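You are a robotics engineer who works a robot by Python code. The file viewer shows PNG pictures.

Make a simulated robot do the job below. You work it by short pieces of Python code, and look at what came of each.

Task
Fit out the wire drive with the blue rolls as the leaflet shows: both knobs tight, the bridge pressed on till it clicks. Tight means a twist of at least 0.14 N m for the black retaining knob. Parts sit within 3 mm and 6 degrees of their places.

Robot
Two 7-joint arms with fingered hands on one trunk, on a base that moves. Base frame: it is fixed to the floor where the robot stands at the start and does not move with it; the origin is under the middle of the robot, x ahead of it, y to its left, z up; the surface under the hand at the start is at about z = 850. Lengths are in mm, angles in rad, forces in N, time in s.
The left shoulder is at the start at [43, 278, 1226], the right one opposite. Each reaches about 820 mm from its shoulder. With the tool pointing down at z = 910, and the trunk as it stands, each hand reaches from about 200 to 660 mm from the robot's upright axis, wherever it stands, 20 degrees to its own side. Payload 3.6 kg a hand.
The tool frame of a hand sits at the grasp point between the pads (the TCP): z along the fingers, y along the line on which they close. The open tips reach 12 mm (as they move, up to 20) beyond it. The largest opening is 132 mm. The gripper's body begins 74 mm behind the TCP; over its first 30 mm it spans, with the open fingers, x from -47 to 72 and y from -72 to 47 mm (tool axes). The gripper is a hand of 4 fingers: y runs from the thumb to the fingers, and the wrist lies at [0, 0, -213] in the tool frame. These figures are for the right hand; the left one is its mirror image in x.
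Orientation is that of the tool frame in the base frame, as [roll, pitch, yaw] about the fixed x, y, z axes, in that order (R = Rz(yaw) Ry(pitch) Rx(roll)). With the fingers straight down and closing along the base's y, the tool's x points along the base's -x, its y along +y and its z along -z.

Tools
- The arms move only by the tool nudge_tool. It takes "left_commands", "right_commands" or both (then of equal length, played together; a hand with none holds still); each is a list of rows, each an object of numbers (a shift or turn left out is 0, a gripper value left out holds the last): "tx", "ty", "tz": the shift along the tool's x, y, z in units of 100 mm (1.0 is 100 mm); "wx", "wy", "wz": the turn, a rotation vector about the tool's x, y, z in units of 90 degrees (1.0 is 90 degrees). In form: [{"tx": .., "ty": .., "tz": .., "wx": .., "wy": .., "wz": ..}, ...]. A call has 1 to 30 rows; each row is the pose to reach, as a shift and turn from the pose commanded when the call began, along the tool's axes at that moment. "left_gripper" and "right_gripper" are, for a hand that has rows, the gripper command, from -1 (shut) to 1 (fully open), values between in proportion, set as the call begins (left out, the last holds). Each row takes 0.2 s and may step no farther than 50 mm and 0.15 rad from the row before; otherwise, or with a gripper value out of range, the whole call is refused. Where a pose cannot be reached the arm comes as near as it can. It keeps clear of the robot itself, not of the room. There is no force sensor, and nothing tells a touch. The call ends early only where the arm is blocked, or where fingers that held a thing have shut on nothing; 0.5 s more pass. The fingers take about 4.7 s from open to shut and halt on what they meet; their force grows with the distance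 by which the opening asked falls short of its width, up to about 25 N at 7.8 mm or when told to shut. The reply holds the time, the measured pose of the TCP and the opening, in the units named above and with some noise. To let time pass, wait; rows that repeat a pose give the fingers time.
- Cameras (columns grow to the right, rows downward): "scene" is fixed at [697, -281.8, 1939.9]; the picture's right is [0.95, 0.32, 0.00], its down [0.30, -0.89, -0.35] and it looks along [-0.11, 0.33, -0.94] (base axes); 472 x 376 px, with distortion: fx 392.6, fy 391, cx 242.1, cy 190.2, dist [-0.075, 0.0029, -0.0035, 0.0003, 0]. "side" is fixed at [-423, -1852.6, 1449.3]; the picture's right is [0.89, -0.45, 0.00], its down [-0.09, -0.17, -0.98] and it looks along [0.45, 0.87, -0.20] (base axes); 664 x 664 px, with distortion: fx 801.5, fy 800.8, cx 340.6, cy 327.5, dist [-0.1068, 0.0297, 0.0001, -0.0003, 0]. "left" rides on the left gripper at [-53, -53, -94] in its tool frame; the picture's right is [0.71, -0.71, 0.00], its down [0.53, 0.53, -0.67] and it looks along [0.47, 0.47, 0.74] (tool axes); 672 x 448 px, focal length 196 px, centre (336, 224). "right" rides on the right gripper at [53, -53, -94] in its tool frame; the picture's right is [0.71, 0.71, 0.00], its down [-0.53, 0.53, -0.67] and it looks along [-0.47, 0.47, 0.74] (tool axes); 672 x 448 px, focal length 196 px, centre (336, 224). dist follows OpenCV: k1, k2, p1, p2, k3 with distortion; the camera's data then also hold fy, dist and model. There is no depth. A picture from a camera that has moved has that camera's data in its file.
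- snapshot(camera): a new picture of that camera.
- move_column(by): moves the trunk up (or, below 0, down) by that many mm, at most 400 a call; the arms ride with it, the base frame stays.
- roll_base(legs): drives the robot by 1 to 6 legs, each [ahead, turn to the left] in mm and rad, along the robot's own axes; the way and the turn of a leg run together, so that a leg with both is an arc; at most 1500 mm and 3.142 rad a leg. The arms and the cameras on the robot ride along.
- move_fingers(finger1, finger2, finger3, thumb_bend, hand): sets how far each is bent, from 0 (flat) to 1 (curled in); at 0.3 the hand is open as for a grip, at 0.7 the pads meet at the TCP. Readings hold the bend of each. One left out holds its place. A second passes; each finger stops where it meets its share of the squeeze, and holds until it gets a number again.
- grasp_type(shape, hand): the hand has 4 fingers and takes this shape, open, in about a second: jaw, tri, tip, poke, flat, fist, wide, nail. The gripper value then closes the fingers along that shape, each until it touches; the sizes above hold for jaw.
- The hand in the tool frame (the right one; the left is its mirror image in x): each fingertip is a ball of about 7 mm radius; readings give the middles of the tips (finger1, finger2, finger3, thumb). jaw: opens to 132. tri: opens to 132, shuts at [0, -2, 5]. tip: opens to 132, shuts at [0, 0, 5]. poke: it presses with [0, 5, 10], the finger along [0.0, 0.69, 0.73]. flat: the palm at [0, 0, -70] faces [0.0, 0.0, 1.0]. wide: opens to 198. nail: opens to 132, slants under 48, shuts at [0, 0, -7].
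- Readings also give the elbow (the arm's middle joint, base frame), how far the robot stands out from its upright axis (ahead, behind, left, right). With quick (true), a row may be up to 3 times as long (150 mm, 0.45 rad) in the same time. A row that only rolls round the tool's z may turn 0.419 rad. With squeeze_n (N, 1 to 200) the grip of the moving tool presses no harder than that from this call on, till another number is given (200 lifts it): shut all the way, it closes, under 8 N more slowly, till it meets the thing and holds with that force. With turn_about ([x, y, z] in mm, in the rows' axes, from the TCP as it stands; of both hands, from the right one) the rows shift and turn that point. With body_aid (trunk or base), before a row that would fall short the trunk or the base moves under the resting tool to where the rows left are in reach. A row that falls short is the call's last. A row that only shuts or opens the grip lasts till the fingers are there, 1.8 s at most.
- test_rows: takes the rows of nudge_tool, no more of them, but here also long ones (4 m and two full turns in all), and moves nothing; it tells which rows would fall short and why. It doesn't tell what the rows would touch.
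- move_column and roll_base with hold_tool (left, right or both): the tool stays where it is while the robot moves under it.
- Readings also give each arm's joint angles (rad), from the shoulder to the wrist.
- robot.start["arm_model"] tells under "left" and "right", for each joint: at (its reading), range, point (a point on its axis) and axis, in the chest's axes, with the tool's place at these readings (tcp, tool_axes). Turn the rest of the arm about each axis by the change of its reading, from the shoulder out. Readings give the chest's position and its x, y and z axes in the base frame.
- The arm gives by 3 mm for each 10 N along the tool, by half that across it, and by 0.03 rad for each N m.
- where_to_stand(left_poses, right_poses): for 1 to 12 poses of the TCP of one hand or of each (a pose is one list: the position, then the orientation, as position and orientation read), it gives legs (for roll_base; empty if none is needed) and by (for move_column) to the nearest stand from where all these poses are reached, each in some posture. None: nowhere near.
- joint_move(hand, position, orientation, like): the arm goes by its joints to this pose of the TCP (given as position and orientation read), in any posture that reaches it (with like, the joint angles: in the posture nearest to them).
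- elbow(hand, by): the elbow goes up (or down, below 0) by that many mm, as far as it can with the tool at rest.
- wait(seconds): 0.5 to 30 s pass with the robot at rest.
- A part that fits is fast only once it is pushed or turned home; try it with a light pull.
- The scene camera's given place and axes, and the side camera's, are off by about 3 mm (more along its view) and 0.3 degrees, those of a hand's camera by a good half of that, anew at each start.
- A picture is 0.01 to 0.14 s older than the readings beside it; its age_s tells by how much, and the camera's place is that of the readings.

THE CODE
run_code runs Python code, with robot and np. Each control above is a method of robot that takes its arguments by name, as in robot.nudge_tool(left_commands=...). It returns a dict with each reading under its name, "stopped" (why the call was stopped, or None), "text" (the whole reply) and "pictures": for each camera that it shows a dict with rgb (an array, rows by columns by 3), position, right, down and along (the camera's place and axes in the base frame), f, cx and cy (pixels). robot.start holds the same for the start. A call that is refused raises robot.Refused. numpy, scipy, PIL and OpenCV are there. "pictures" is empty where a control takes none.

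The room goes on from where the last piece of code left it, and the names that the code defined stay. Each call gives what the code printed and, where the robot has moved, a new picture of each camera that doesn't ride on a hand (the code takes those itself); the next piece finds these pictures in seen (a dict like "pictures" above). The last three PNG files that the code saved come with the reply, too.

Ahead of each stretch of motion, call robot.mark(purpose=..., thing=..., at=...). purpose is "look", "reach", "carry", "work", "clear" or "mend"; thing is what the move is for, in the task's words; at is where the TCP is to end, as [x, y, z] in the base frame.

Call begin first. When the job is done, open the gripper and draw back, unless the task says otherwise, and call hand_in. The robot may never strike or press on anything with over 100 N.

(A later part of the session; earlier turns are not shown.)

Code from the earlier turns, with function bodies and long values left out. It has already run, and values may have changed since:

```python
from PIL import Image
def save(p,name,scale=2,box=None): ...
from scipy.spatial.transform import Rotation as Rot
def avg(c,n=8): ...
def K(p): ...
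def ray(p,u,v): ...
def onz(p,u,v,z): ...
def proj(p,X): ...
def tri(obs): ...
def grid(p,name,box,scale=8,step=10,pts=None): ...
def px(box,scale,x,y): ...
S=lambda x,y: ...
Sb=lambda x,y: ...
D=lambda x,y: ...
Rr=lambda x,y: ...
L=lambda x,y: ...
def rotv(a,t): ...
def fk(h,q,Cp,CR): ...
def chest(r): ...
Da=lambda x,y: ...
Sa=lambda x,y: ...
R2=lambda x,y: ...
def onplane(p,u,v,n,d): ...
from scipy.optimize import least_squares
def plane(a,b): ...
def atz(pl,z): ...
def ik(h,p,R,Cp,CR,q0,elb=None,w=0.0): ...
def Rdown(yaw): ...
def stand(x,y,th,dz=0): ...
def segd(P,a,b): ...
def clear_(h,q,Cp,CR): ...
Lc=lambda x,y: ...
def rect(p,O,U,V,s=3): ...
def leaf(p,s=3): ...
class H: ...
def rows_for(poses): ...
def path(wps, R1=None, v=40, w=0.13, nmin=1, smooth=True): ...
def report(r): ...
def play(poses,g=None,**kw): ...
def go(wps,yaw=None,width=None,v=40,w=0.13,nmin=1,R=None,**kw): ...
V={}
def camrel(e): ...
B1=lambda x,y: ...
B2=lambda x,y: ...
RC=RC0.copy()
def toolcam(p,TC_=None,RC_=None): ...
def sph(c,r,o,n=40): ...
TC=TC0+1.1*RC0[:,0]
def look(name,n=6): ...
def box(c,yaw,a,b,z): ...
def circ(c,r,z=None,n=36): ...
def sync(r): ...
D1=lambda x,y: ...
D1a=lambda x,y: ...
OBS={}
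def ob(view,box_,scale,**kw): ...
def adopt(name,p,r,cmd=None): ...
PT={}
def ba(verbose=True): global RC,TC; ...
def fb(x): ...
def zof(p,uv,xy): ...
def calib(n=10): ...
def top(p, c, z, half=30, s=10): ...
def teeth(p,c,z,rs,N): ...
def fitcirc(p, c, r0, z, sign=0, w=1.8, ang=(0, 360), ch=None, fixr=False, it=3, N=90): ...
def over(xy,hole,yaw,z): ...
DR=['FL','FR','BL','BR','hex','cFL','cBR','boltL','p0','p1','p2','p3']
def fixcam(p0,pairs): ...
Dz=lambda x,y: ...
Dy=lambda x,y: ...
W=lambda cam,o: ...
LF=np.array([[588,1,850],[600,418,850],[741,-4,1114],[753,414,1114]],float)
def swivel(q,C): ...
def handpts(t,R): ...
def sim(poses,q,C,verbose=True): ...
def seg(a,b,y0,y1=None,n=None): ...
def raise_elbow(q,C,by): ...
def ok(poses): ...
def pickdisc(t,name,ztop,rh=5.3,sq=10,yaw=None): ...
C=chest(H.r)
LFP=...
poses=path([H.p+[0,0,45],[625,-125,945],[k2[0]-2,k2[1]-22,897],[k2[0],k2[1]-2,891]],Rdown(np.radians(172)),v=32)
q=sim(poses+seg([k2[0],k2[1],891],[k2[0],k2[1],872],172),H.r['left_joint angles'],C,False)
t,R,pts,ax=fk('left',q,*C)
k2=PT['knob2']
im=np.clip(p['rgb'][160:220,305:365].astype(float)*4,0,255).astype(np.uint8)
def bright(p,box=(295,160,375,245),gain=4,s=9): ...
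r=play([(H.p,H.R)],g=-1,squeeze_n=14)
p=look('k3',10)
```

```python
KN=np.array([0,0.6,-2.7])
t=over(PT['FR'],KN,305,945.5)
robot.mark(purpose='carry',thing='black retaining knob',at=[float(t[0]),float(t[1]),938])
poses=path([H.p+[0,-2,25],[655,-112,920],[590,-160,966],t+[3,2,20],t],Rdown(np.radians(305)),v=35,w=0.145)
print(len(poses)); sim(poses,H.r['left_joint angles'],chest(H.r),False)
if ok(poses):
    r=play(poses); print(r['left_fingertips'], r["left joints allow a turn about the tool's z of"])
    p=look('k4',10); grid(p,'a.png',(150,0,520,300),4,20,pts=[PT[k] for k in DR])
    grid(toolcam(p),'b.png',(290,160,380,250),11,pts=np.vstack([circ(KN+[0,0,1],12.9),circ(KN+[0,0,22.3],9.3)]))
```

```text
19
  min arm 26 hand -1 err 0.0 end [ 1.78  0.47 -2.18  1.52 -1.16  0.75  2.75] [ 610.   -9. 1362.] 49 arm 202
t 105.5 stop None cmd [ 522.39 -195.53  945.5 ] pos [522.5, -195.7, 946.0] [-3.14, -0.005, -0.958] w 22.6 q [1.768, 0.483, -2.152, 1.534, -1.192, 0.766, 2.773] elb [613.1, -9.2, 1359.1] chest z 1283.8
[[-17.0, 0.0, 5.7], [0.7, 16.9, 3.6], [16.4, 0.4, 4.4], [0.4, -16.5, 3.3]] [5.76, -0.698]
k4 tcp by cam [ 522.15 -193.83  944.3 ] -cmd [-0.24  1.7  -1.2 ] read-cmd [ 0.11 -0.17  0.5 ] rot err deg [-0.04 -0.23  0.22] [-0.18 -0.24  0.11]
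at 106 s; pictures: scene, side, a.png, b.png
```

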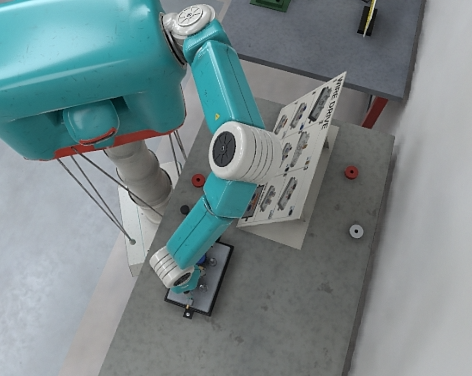

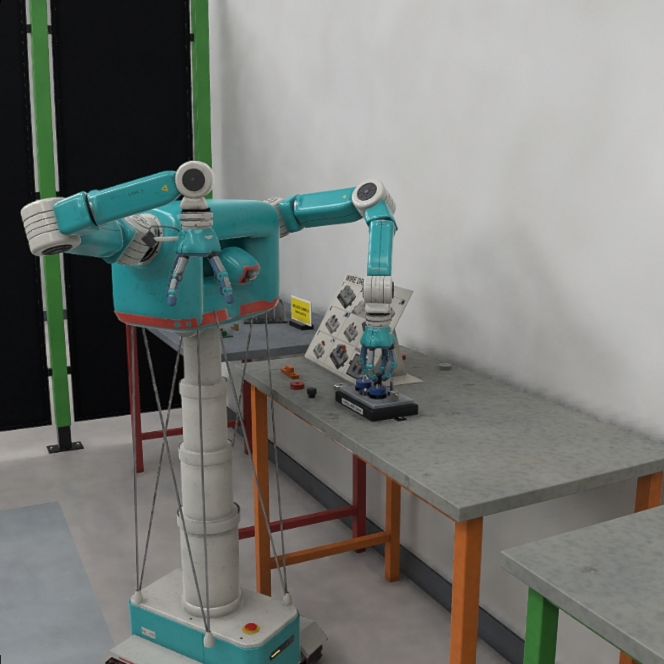

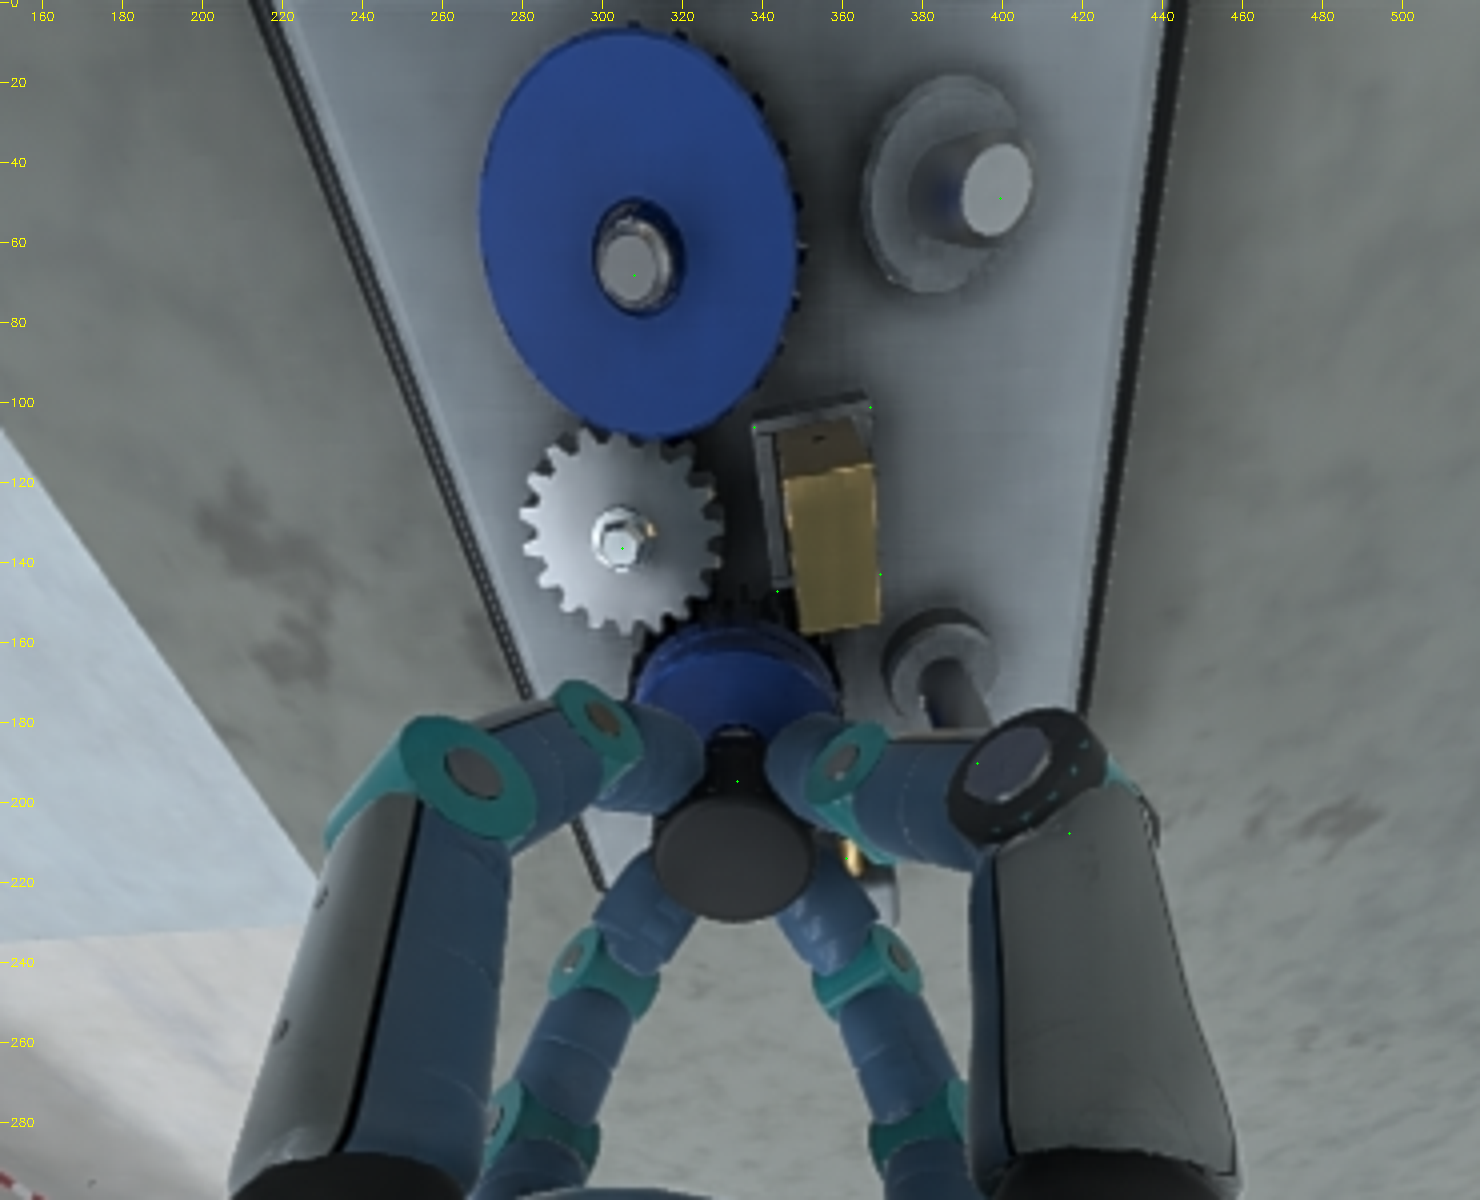

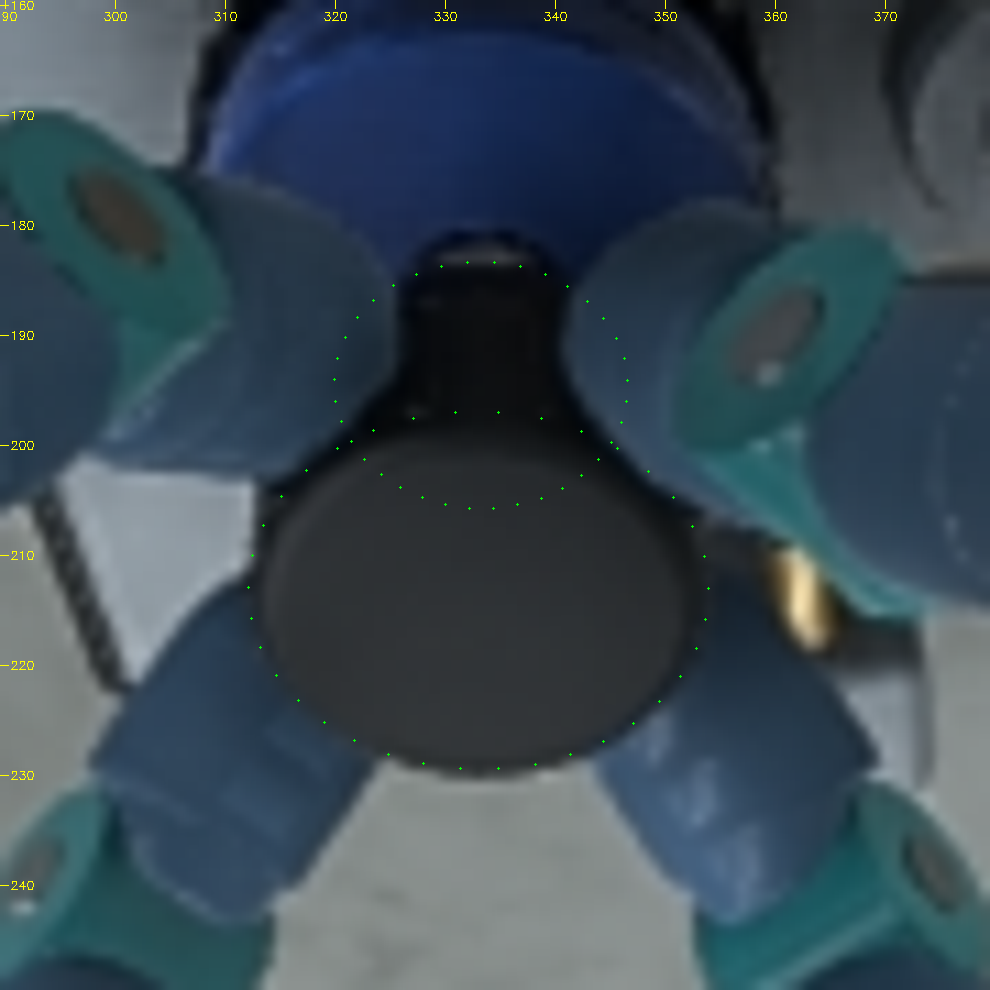

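```python
ob('k4',(150,0),4,FL=(628,268),BL=(996,191),hex=(620,546),p1=(752,426),p2=(868,403))
ba(False); p=V['k4']; kb=p['ptb']+p['Rtb']@(KN+[0,0,22.3]); print(p['ptb'],p['ptb']-H.p,'knob foot',kb,PT['FR']-kb)
RAD={'FL':3.3,'FR':3.3,'BL':3.8,'BR':3.8,'hex':2.6,'boltR':4.3,'boltL':4.3}
for v in ('k4','j4','i3','e3','d2'):
    for k in RAD:
        if (v,k) in OBS:
            f=fitcirc(V[v],PT[k],RAD[k],PT[k][2],-1,w=1.0); print(v,k,f[0]-PT[k],f[1:])
```

```text
TC [-53.45 -54.49 -95.55] rot [ 0.07  0.   -0.23] rms 0.2333373372896511
  bad d1 hex [ 0.11 -1.04]
  bad d2 p3 [-0.5   1.19]
[ 522.44 -194.56  944.3 ] [ 0.05  0.97 -1.2 ] knob foot [ 522.02 -194.94  924.7 ] [-0.17 -1.02 -2.65]
k4 FL [-0.31  0.04  0.  ] (np.float64(3.27), 0.15, 90)
k4 BL [-0.02  0.04  0.  ] (np.float64(3.62), 0.05, 90)
k4 hex [ 0.07 -0.2   0.  ] (np.float64(2.8), 0.1, 85)
j4 FL [0.22 0.79 0.  ] (np.float64(3.06), 0.1, 90)
j4 BL [0.07 0.31 0.  ] (np.float64(3.95), 0.2, 90)
j4 BR [0.2  0.07 0.  ] (np.float64(3.72), 0.1, 90)
j4 boltR [0.   0.03 0.  ] (np.float64(4.73), 0.15, 90)
i3 FR [-0.2   0.04  0.  ] (np.float64(3.09), 0.05, 90)
i3 BR [0.06 0.08 0.  ] (np.float64(3.66), 0.03, 90)
i3 hex [-0.19 -0.82  0.  ] (np.float64(3.55), 0.18, 88)
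e3 FL [ 0.1 -0.   0. ] (np.float64(3.12), 0.05, 90)
e3 FR [-0.04 -0.2   0.  ] (np.float64(3.04), 0.05, 90)
e3 BL [-0.07  0.04  0.  ] (np.float64(3.72), 0.1, 87)
e3 BR [ 0.02 -0.17  0.  ] (np.float64(3.6), 0.1, 85)
d2 FL [0.11 0.07 0.  ] (np.float64(2.97), 0.1, 90)
d2 FR [ 0.19 -0.26  0.  ] (np.float64(3.07), 0.05, 90)
d2 BR [ 0.11 -0.17  0.  ] (np.float64(3.66), 0.1, 90)
d2 hex [ 0.06 -0.35  0.  ] (np.float64(2.86), 0.18, 90)
d2 boltR [ 0.02 -0.27  0.  ] (np.float64(4.38), 0.17, 90)
d2 boltL [-0.35 -0.17  0.  ] (np.float64(4.68), 0.2, 90)
at 106 s; pictures: none, as the robot has not moved
```

```python
RAD={'FL':3.08,'FR':3.08,'BL':3.66,'BR':3.66,'boltR':4.55,'boltL':4.55}
def loc(p,keys=None,verbose=True):
    pt=(p['pt']+p['read']+p['cmd'])/3; Rt=Rot.from_matrix([p['Rt'],p['readR']]).mean().as_matrix()
    def cam(x):
        q=dict(p); R=Rot.from_rotvec(x[3:]).as_matrix()@Rt; q['position']=pt+x[:3]+R@TC; q['right'],q['down'],q['along']=(R@RC).T; q['ptb']=pt+x[:3]; q['Rtb']=R; return q
    x=np.zeros(6)
    for it in range(2):
        q=cam(x); O=[]
        for k in (keys or RAD):
            u,v=proj(q,PT[k])[0]
            if (PT[k]-q['position'])@q['along']>20 and 15<u<657 and 15<v and (keys or v<158 or u<205 or u>465):
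                f=fitcirc(q,PT[k],RAD[k],PT[k][2],-1,w=1.8 if it==0 else 0.9)
                if abs(f[1]-RAD[k])<0.4 and f[2]<0.2: O.append((k,PT[k],proj(q,f[0])[0]))
        o=least_squares(lambda x:np.r_[np.concatenate([(proj(cam(x),X)[0]-uv)/0.3 for k,X,uv in O]) if O else [],x[:3]/0.7,x[3:]/0.0015],x,x_scale='jac',loss='soft_l1',f_scale=2); x=o.x
    q=cam(x); p.update(q)
    if verbose: print('loc',[k for k,_,_ in O],p['ptb'],'-cmd',p['ptb']-p['cmd'],'res',np.round(o.fun[:-6]*0.3,1))
    return p['ptb']
def knobz(p,c=(0,0.6)):
    # height of the knob's rim in the tool frame from its far outline
    f=fitcirc(toolcam(p),c,12.9,-2.0,1,w=3,ang=(22,68),fixr=True,it=1,N=24)
    g=toolcam(p); d=np.linspace(-8,8,161); X=np.array([[c[0]+12.9*np.cos(a),c[1]+12.9*np.sin(a),z] for a in np.radians(np.linspace(30,60,9)) for z in d])
    from scipy.ndimage import map_coordinates,gaussian_filter1d
    uv=proj(g,X); v=map_coordinates(p['rgb'].astype(float).mean(2),[uv[:,1],uv[:,0]],order=3).reshape(9,-1).mean(0)
    return round(float(d[np.argmin(gaussian_filter1d(v,4,order=1))]),2)
print(knobz(V['k2']),knobz(V['k3']),knobz(V['k4']))
c=H.p+[-0.1,-0.55,0]
r=play([(c+[0,0,-dz],H.R) for dz in (1.2,3,5,7)]); print(r['left_fingertips'])
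p=look('k5',10); loc(p); print('knob rim z',knobz(p))
grid(toolcam(p),'b.png',(290,160,380,250),11,pts=np.vstack([circ(KN+[0,0,1],12.9),circ(KN+[0,0,22.3],9.3)]))
s=avg('side',6); grid(s,'a.png',(345,355,410,410),16)
```

```text
0.1 -2.5 -2.5
t 106.6 stop None cmd [ 522.29 -196.08  938.5 ] pos [522.3, -195.3, 940.0] [3.14, -0.005, -0.96] w 22.6 q [1.756, 0.476, -2.155, 1.522, -1.196, 0.759, 2.772] elb [613.7, -8.0, 1354.5] chest z 1283.8
[[-15.7, -0.2, 5.0], [0.2, 17.4, 5.0], [16.5, 0.0, 4.6], [0.4, -16.5, 3.3]]
k5 tcp by cam [ 522.52 -195.92  940.22] -cmd [0.23 0.16 1.72] read-cmd [0.01 0.78 1.5 ] rot err deg [-0.11 -0.13  0.1 ] [-0.29 -0.09 -0.  ]
loc ['FL', 'BL'] [ 522.57 -195.06  938.91] -cmd [0.28 1.02 0.41] res [ 0.1 -0.3 -0.1  0.2]
knob rim z -2.7
at 107 s; pictures: scene, side, b.png, a.png
```

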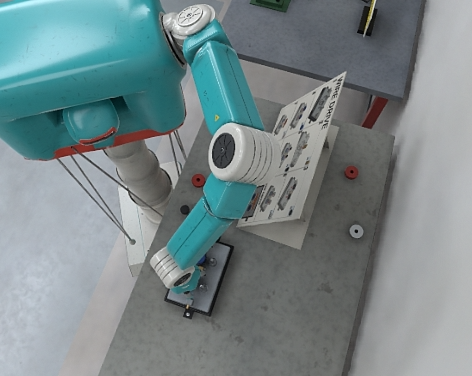

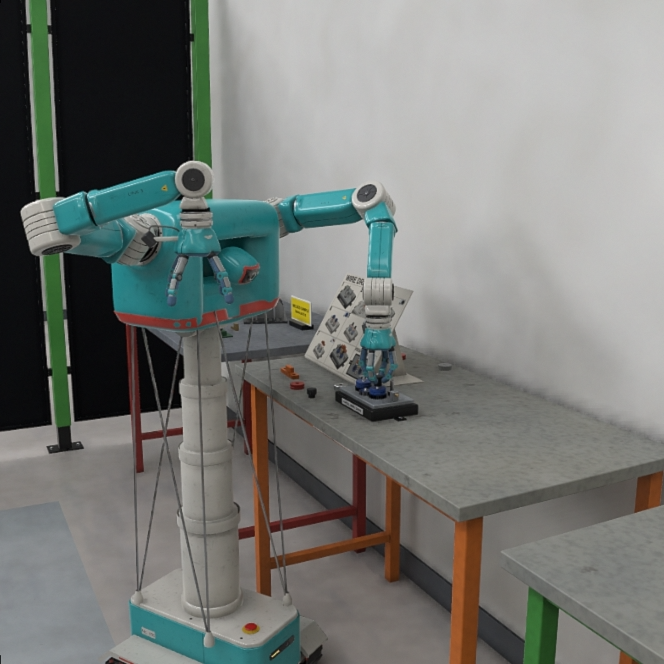

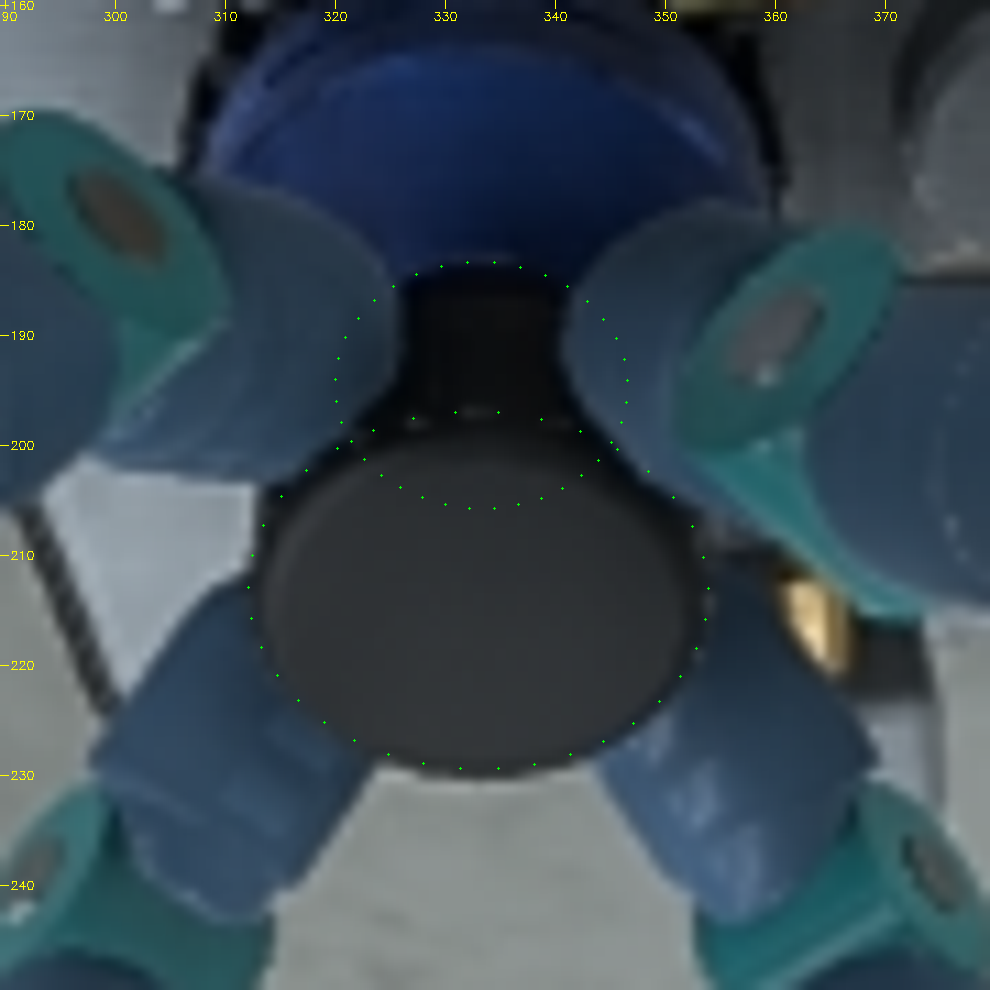

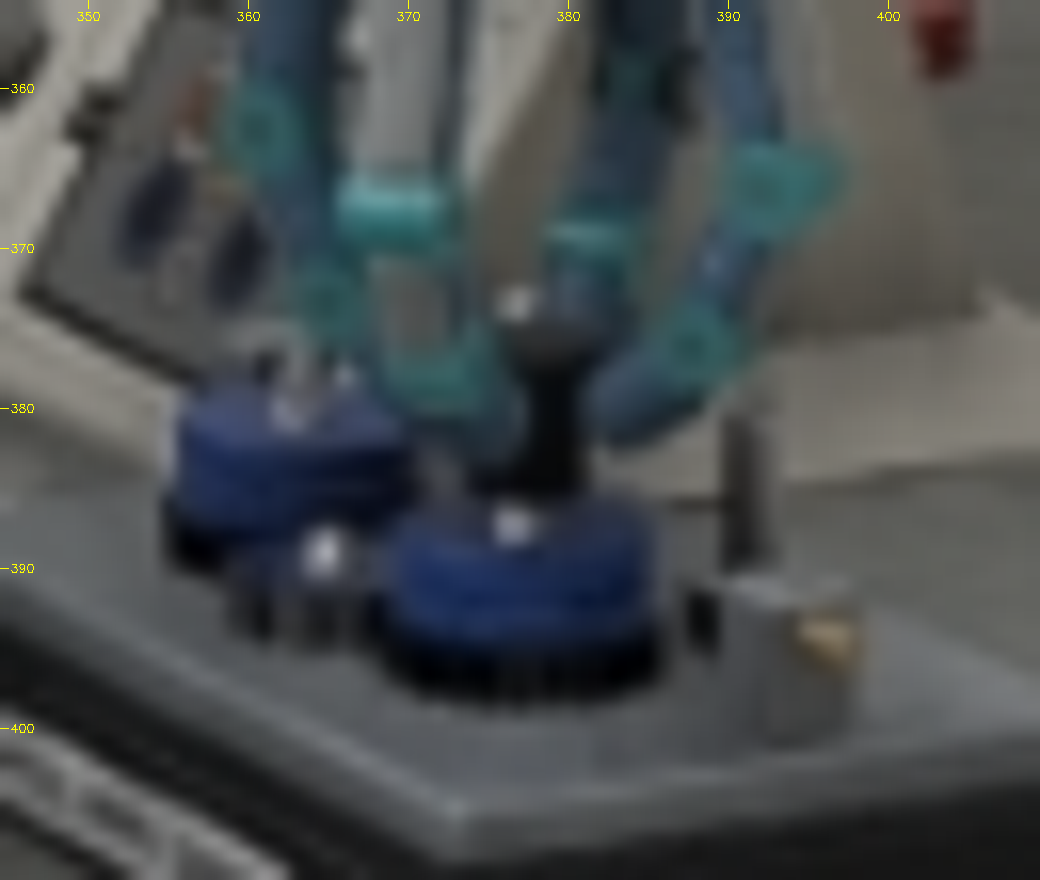

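```python
def roll(ang,dz=0,g=None,step=0.40,**kw):
    n=max(1,int(np.ceil(abs(ang)/step*1.08))); u=np.arange(1,n+1)/n; u=0.85*u+0.15*(3*u*u-2*u**3)
    a=dict(left_commands=[dict(wz=float(ang*x/(np.pi/2)),**({'tz':float(dz*x/100)} if dz else {})) for x in u],**kw)
    if g is not None: a['left_gripper']=float(g)
    r=robot.nudge_tool(**a)
    H.p=H.p+H.R@[0,0,dz]; H.R=H.R@rotv(np.array([0,0,1.]),ang); report(r); return r
robot.mark(purpose='work',thing='black retaining knob',at=[522,-196,932])
try:
    r=roll(5.6,dz=1.0)
except robot.Refused as e:
    print('refused',e); r=roll(5.6)
print(r['left_fingertips'],r["left joints allow a turn about the tool's z of"])
p=look('k6',10); loc(p); print('knob rim z',knobz(p),'rim world',p['ptb'][2]-knobz(p),'was',V['k5']['ptb'][2]-knobz(V['k5']))
grid(p,'b.png',(200,0,480,260),4,20,pts=[PT[k] for k in DR])
s=avg('side',6); grid(s,'a.png',(345,355,410,410),16)
```

```text
t 110.3 stop None cmd [ 522.29 -196.08  937.5 ] pos [522.5, -196.1, 940.3] [3.138, -0.001, -0.279] w 22.6 q [1.52, 0.578, -1.81, 1.525, -1.51, 1.028, -2.756] elb [652.0, 18.6, 1301.5] chest z 1287.4
[[-15.7, -0.2, 5.0], [0.2, 17.4, 5.0], [16.5, 0.0, 4.6], [0.4, -16.5, 3.3]] [0.175, -6.283]
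k6 tcp by cam [ 521.71 -194.97  936.54] -cmd [-0.59  1.11 -0.96] read-cmd [ 0.21 -0.02  2.8 ] rot err deg [-0.09 -0.06 -0.25] [-0.21  0.   -0.13]
loc ['FL', 'BL'] [ 521.63 -195.13  938.37] -cmd [-0.66  0.95  0.87] res [-0.2  0.   0.2 -0.1]
knob rim z -6.0 rim world 944.3745275485132 was 941.6132204353443
at 110 s; pictures: scene, side, b.png, a.png
```

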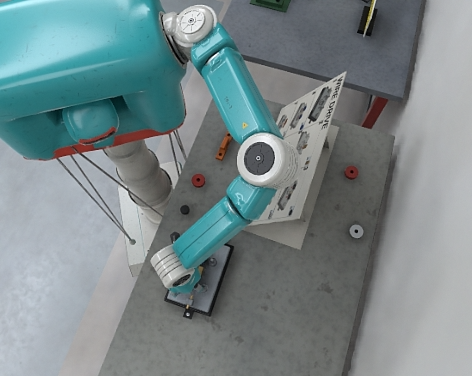

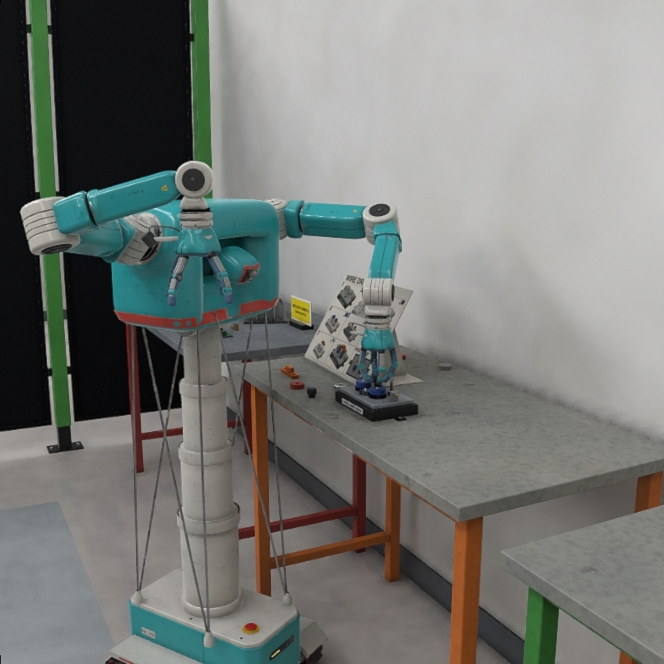

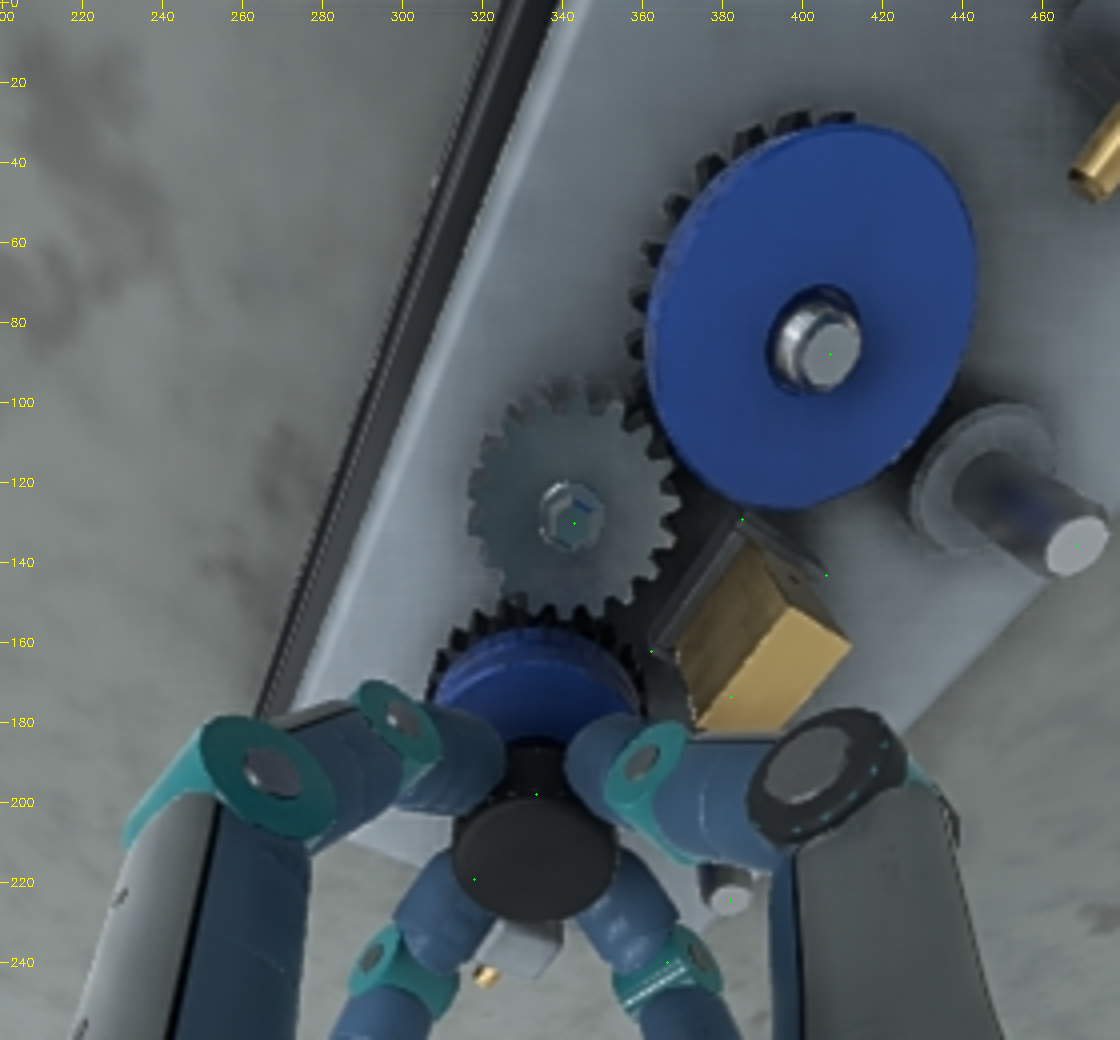

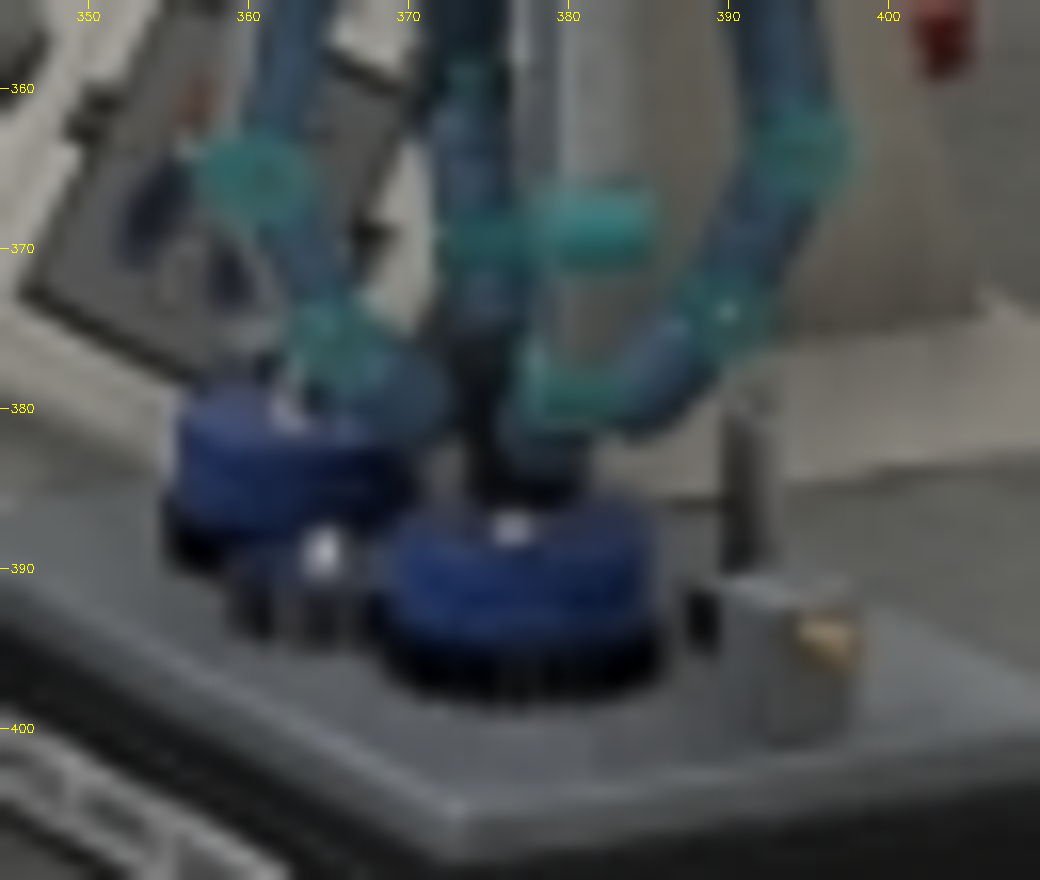

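```python
from scipy.ndimage import map_coordinates,gaussian_filter1d
def edgez(p,c,r_,angs,z0,w,ch,sign):
    g=toolcam(p); d=np.linspace(z0-w,z0+w,161); X=np.array([[c[0]+r_*np.cos(a),c[1]+r_*np.sin(a),z] for a in np.radians(angs) for z in d])
    uv=proj(g,X); v=map_coordinates(p['rgb'].astype(float)@np.array(ch,float),[uv[:,1],uv[:,0]],order=3).reshape(len(angs),-1).mean(0)
    dv=sign*gaussian_filter1d(v,5,order=1,mode='nearest'); j=dv.argmax(); m=(dv>0.5*dv[j])&(np.abs(d-d[j])<1.5)
    return round(float((d[m]*dv[m]).sum()/dv[m].sum()),2)
def kz(p,z0=-2.5):
    return edgez(p,(0,.6),12.9,np.linspace(30,60,9),z0,2.5,[1,1,1],-1), edgez(p,(0,.6),9.3,np.linspace(210,240,9),z0+22,3,[0,0,1],1)
for n in ('k4','k5','k6'):
    p=V[n]; zr=p['ptb'][2]-912
    print(n,p['ptb'],kz(p),'roll edge z',edgez(p,(0,.6),19.6,np.linspace(200,250,15),zr,4,[0,0,1],-1),'roll foot',edgez(p,(0,.6),20,np.linspace(200,250,15),zr+14,3,[-1,-1,2],-1))
save(np.hstack([V[n]['rgb'][145:240,298:368] for n in ('k4','k5','k6')]),'a.png',8)
Image.fromarray(np.hstack([bright(V['k5'],gain=5),bright(V['k6'],gain=5)])).save('b.png')
```

```text
k4 [ 522.44 -194.56  944.3 ] (-2.48, 19.44) roll edge z 29.49 roll foot 44.15
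k5 [ 522.57 -195.06  938.91] (-2.73, 19.4) roll edge z 27.44 roll foot 39.12
k6 [ 521.63 -195.13  938.37] (-2.75, 19.56) roll edge z 26.45 roll foot 38.5
at 110 s; pictures: a.png, b.png
```

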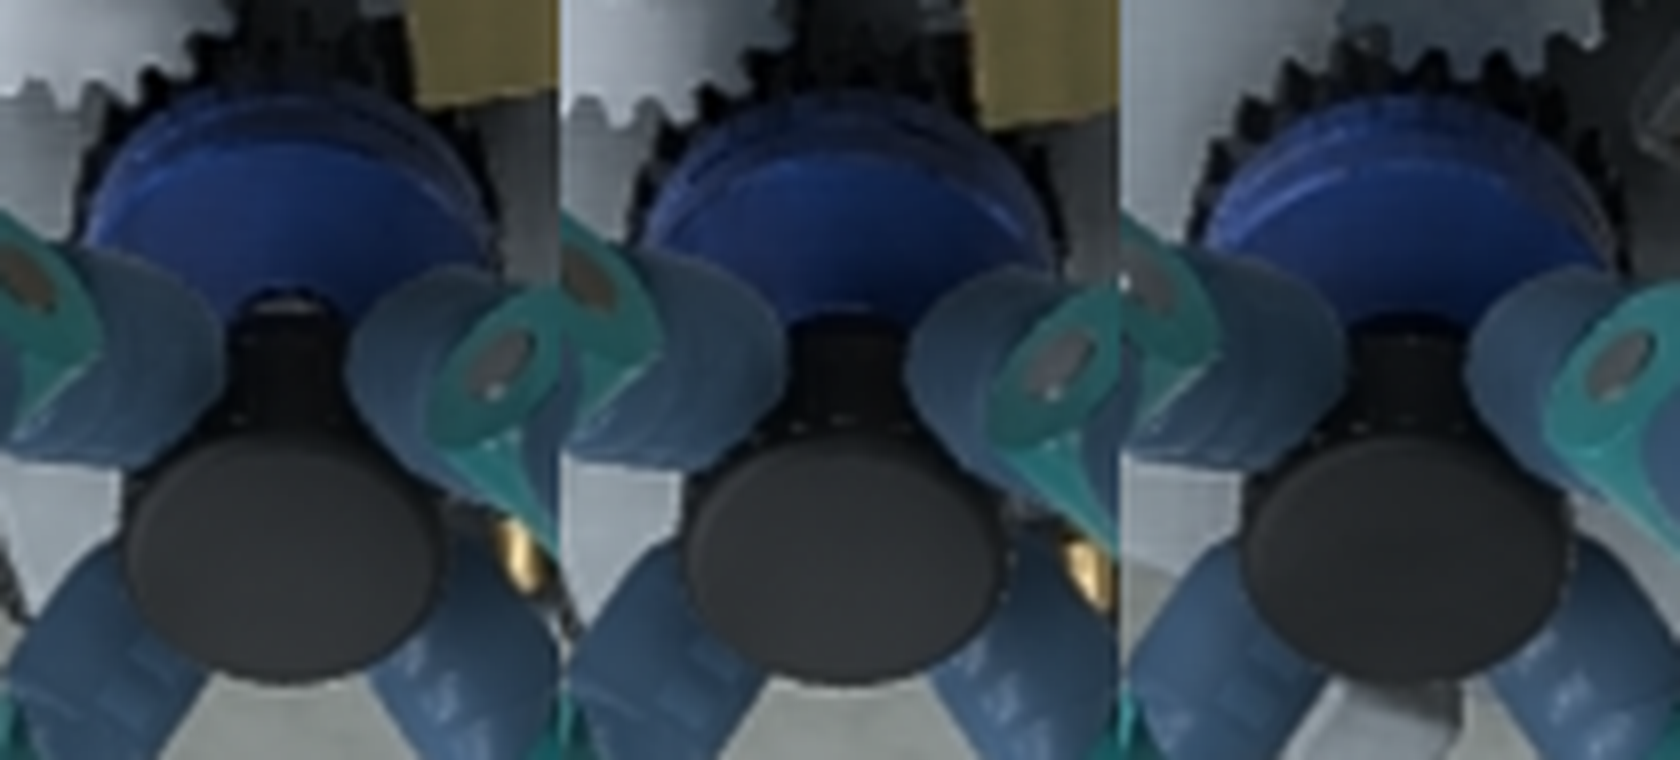

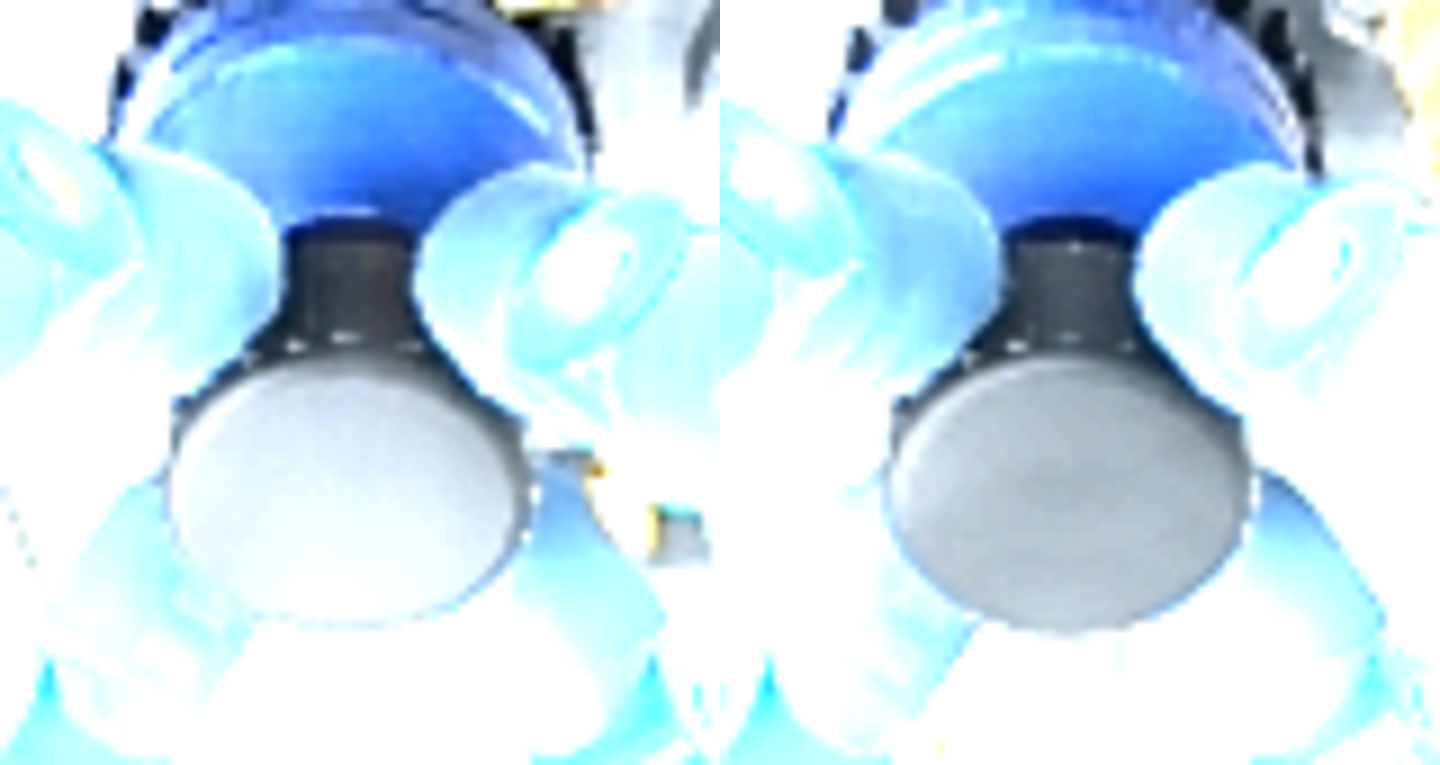

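```python
def roll(ang,dz=0,g=None,step=0.41,dxy=(0,0),**kw):
    n=max(1,int(np.ceil(abs(ang)/step*1.08))); u=np.arange(1,n+1)/n; u=0.85*u+0.15*(3*u*u-2*u**3)
    if g is not None: u=np.r_[0,u]
    t=H.R.T@np.r_[dxy,0]; t[2]=dz
    a=dict(left_commands=[dict(wz=float(ang*x/(np.pi/2)),tx=float(t[0]*x/100),ty=float(t[1]*x/100),tz=float(dz*x/100)) for x in u],**kw)
    if g is not None: a['left_gripper']=float(g)
    r=robot.nudge_tool(**a)
    H.p=H.p+H.R@t; H.R=H.R@rotv(np.array([0,0,1.]),ang); report(r); return r
SV={}
def kstate(name,z0=-2.5):
    p=look(name,8); loc(p); a,b=kz(p,z0); zr=p['ptb'][2]-912
    rf=edgez(p,(0,.6),20,np.linspace(200,250,15),zr+12.5,3,[-1,-1,2],-1)
    print('   rim',a,'foot',b,'roll foot',rf,'| rim world',round(p['ptb'][2]-a,2),'gap',round(rf-b-13,2),'tips',H.r['left_fingertips']); SV[name]=avg('side',6); return p
OPEN=32/66-1
r=roll(-5.6,dz=-1.5,g=OPEN); p=kstate('k7')
if r['stopped'] is None:
    r=roll(5.6,dz=1.1,g=-1); p=kstate('k8')
save(np.hstack([V[n]['rgb'][145:245,293:373] for n in ('k6','k7','k8')]),'a.png',7)
save(np.hstack([SV[n]['rgb'][360:405,352:402] for n in ('k7','k8')]),'b.png',14)
```

```text
t 114.5 stop None cmd [ 522.29 -196.08  939.  ] pos [522.1, -195.1, 938.8] [3.139, 0.003, -0.959] w 32.2 q [1.754, 0.475, -2.161, 1.522, -1.187, 0.754, 2.763] elb [614.0, -9.4, 1356.5] chest z 1284.0
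k7 tcp by cam [ 521.6  -194.24  938.95] -cmd [-0.69  1.84 -0.05] read-cmd [-0.19  0.98 -0.2 ] rot err deg [-0.02  0.1  -0.02] [0.06 0.22 0.05]
loc ['FL', 'BL'] [ 522.37 -194.19  937.72] -cmd [ 0.08  1.89 -1.28] res [ 0.1 -0.5 -0.1  0.3]
   rim -3.8 foot 17.76 roll foot 36.29 | rim world 941.52 gap 5.53 tips [[-22.5, -0.1, 4.9], [0.7, 22.0, 4.7], [23.2, -0.6, 4.4], [0.0, -21.6, 5.1]]
t 118.8 stop None cmd [ 522.29 -196.08  937.9 ] pos [521.8, -195.8, 937.0] [-3.141, 0.0, -0.279] w 22.3 q [1.51, 0.576, -1.801, 1.522, -1.52, 1.037, -2.756] elb [653.7, 17.9, 1296.7] chest z 1286.5
k8 tcp by cam [ 521.25 -195.64  937.33] -cmd [-1.04  0.44 -0.57] read-cmd [-0.49  0.28 -0.9 ] rot err deg [ 0.07 -0.01 -0.15] [ 0.03 -0.01 -0.13]
loc ['FL', 'BL'] [ 520.98 -194.94  937.21] -cmd [-1.31  1.14 -0.69] res [-0.1 -0.   0.  -0. ]
   rim -3.51 foot 18.36 roll foot 35.94 | rim world 940.72 gap 4.58 tips [[-16.6, 0.4, 5.3], [-0.2, 17.0, 5.3], [17.0, 0.2, 4.8], [0.0, -15.7, 3.1]]
at 119 s; pictures: scene, side, a.png, b.png
```

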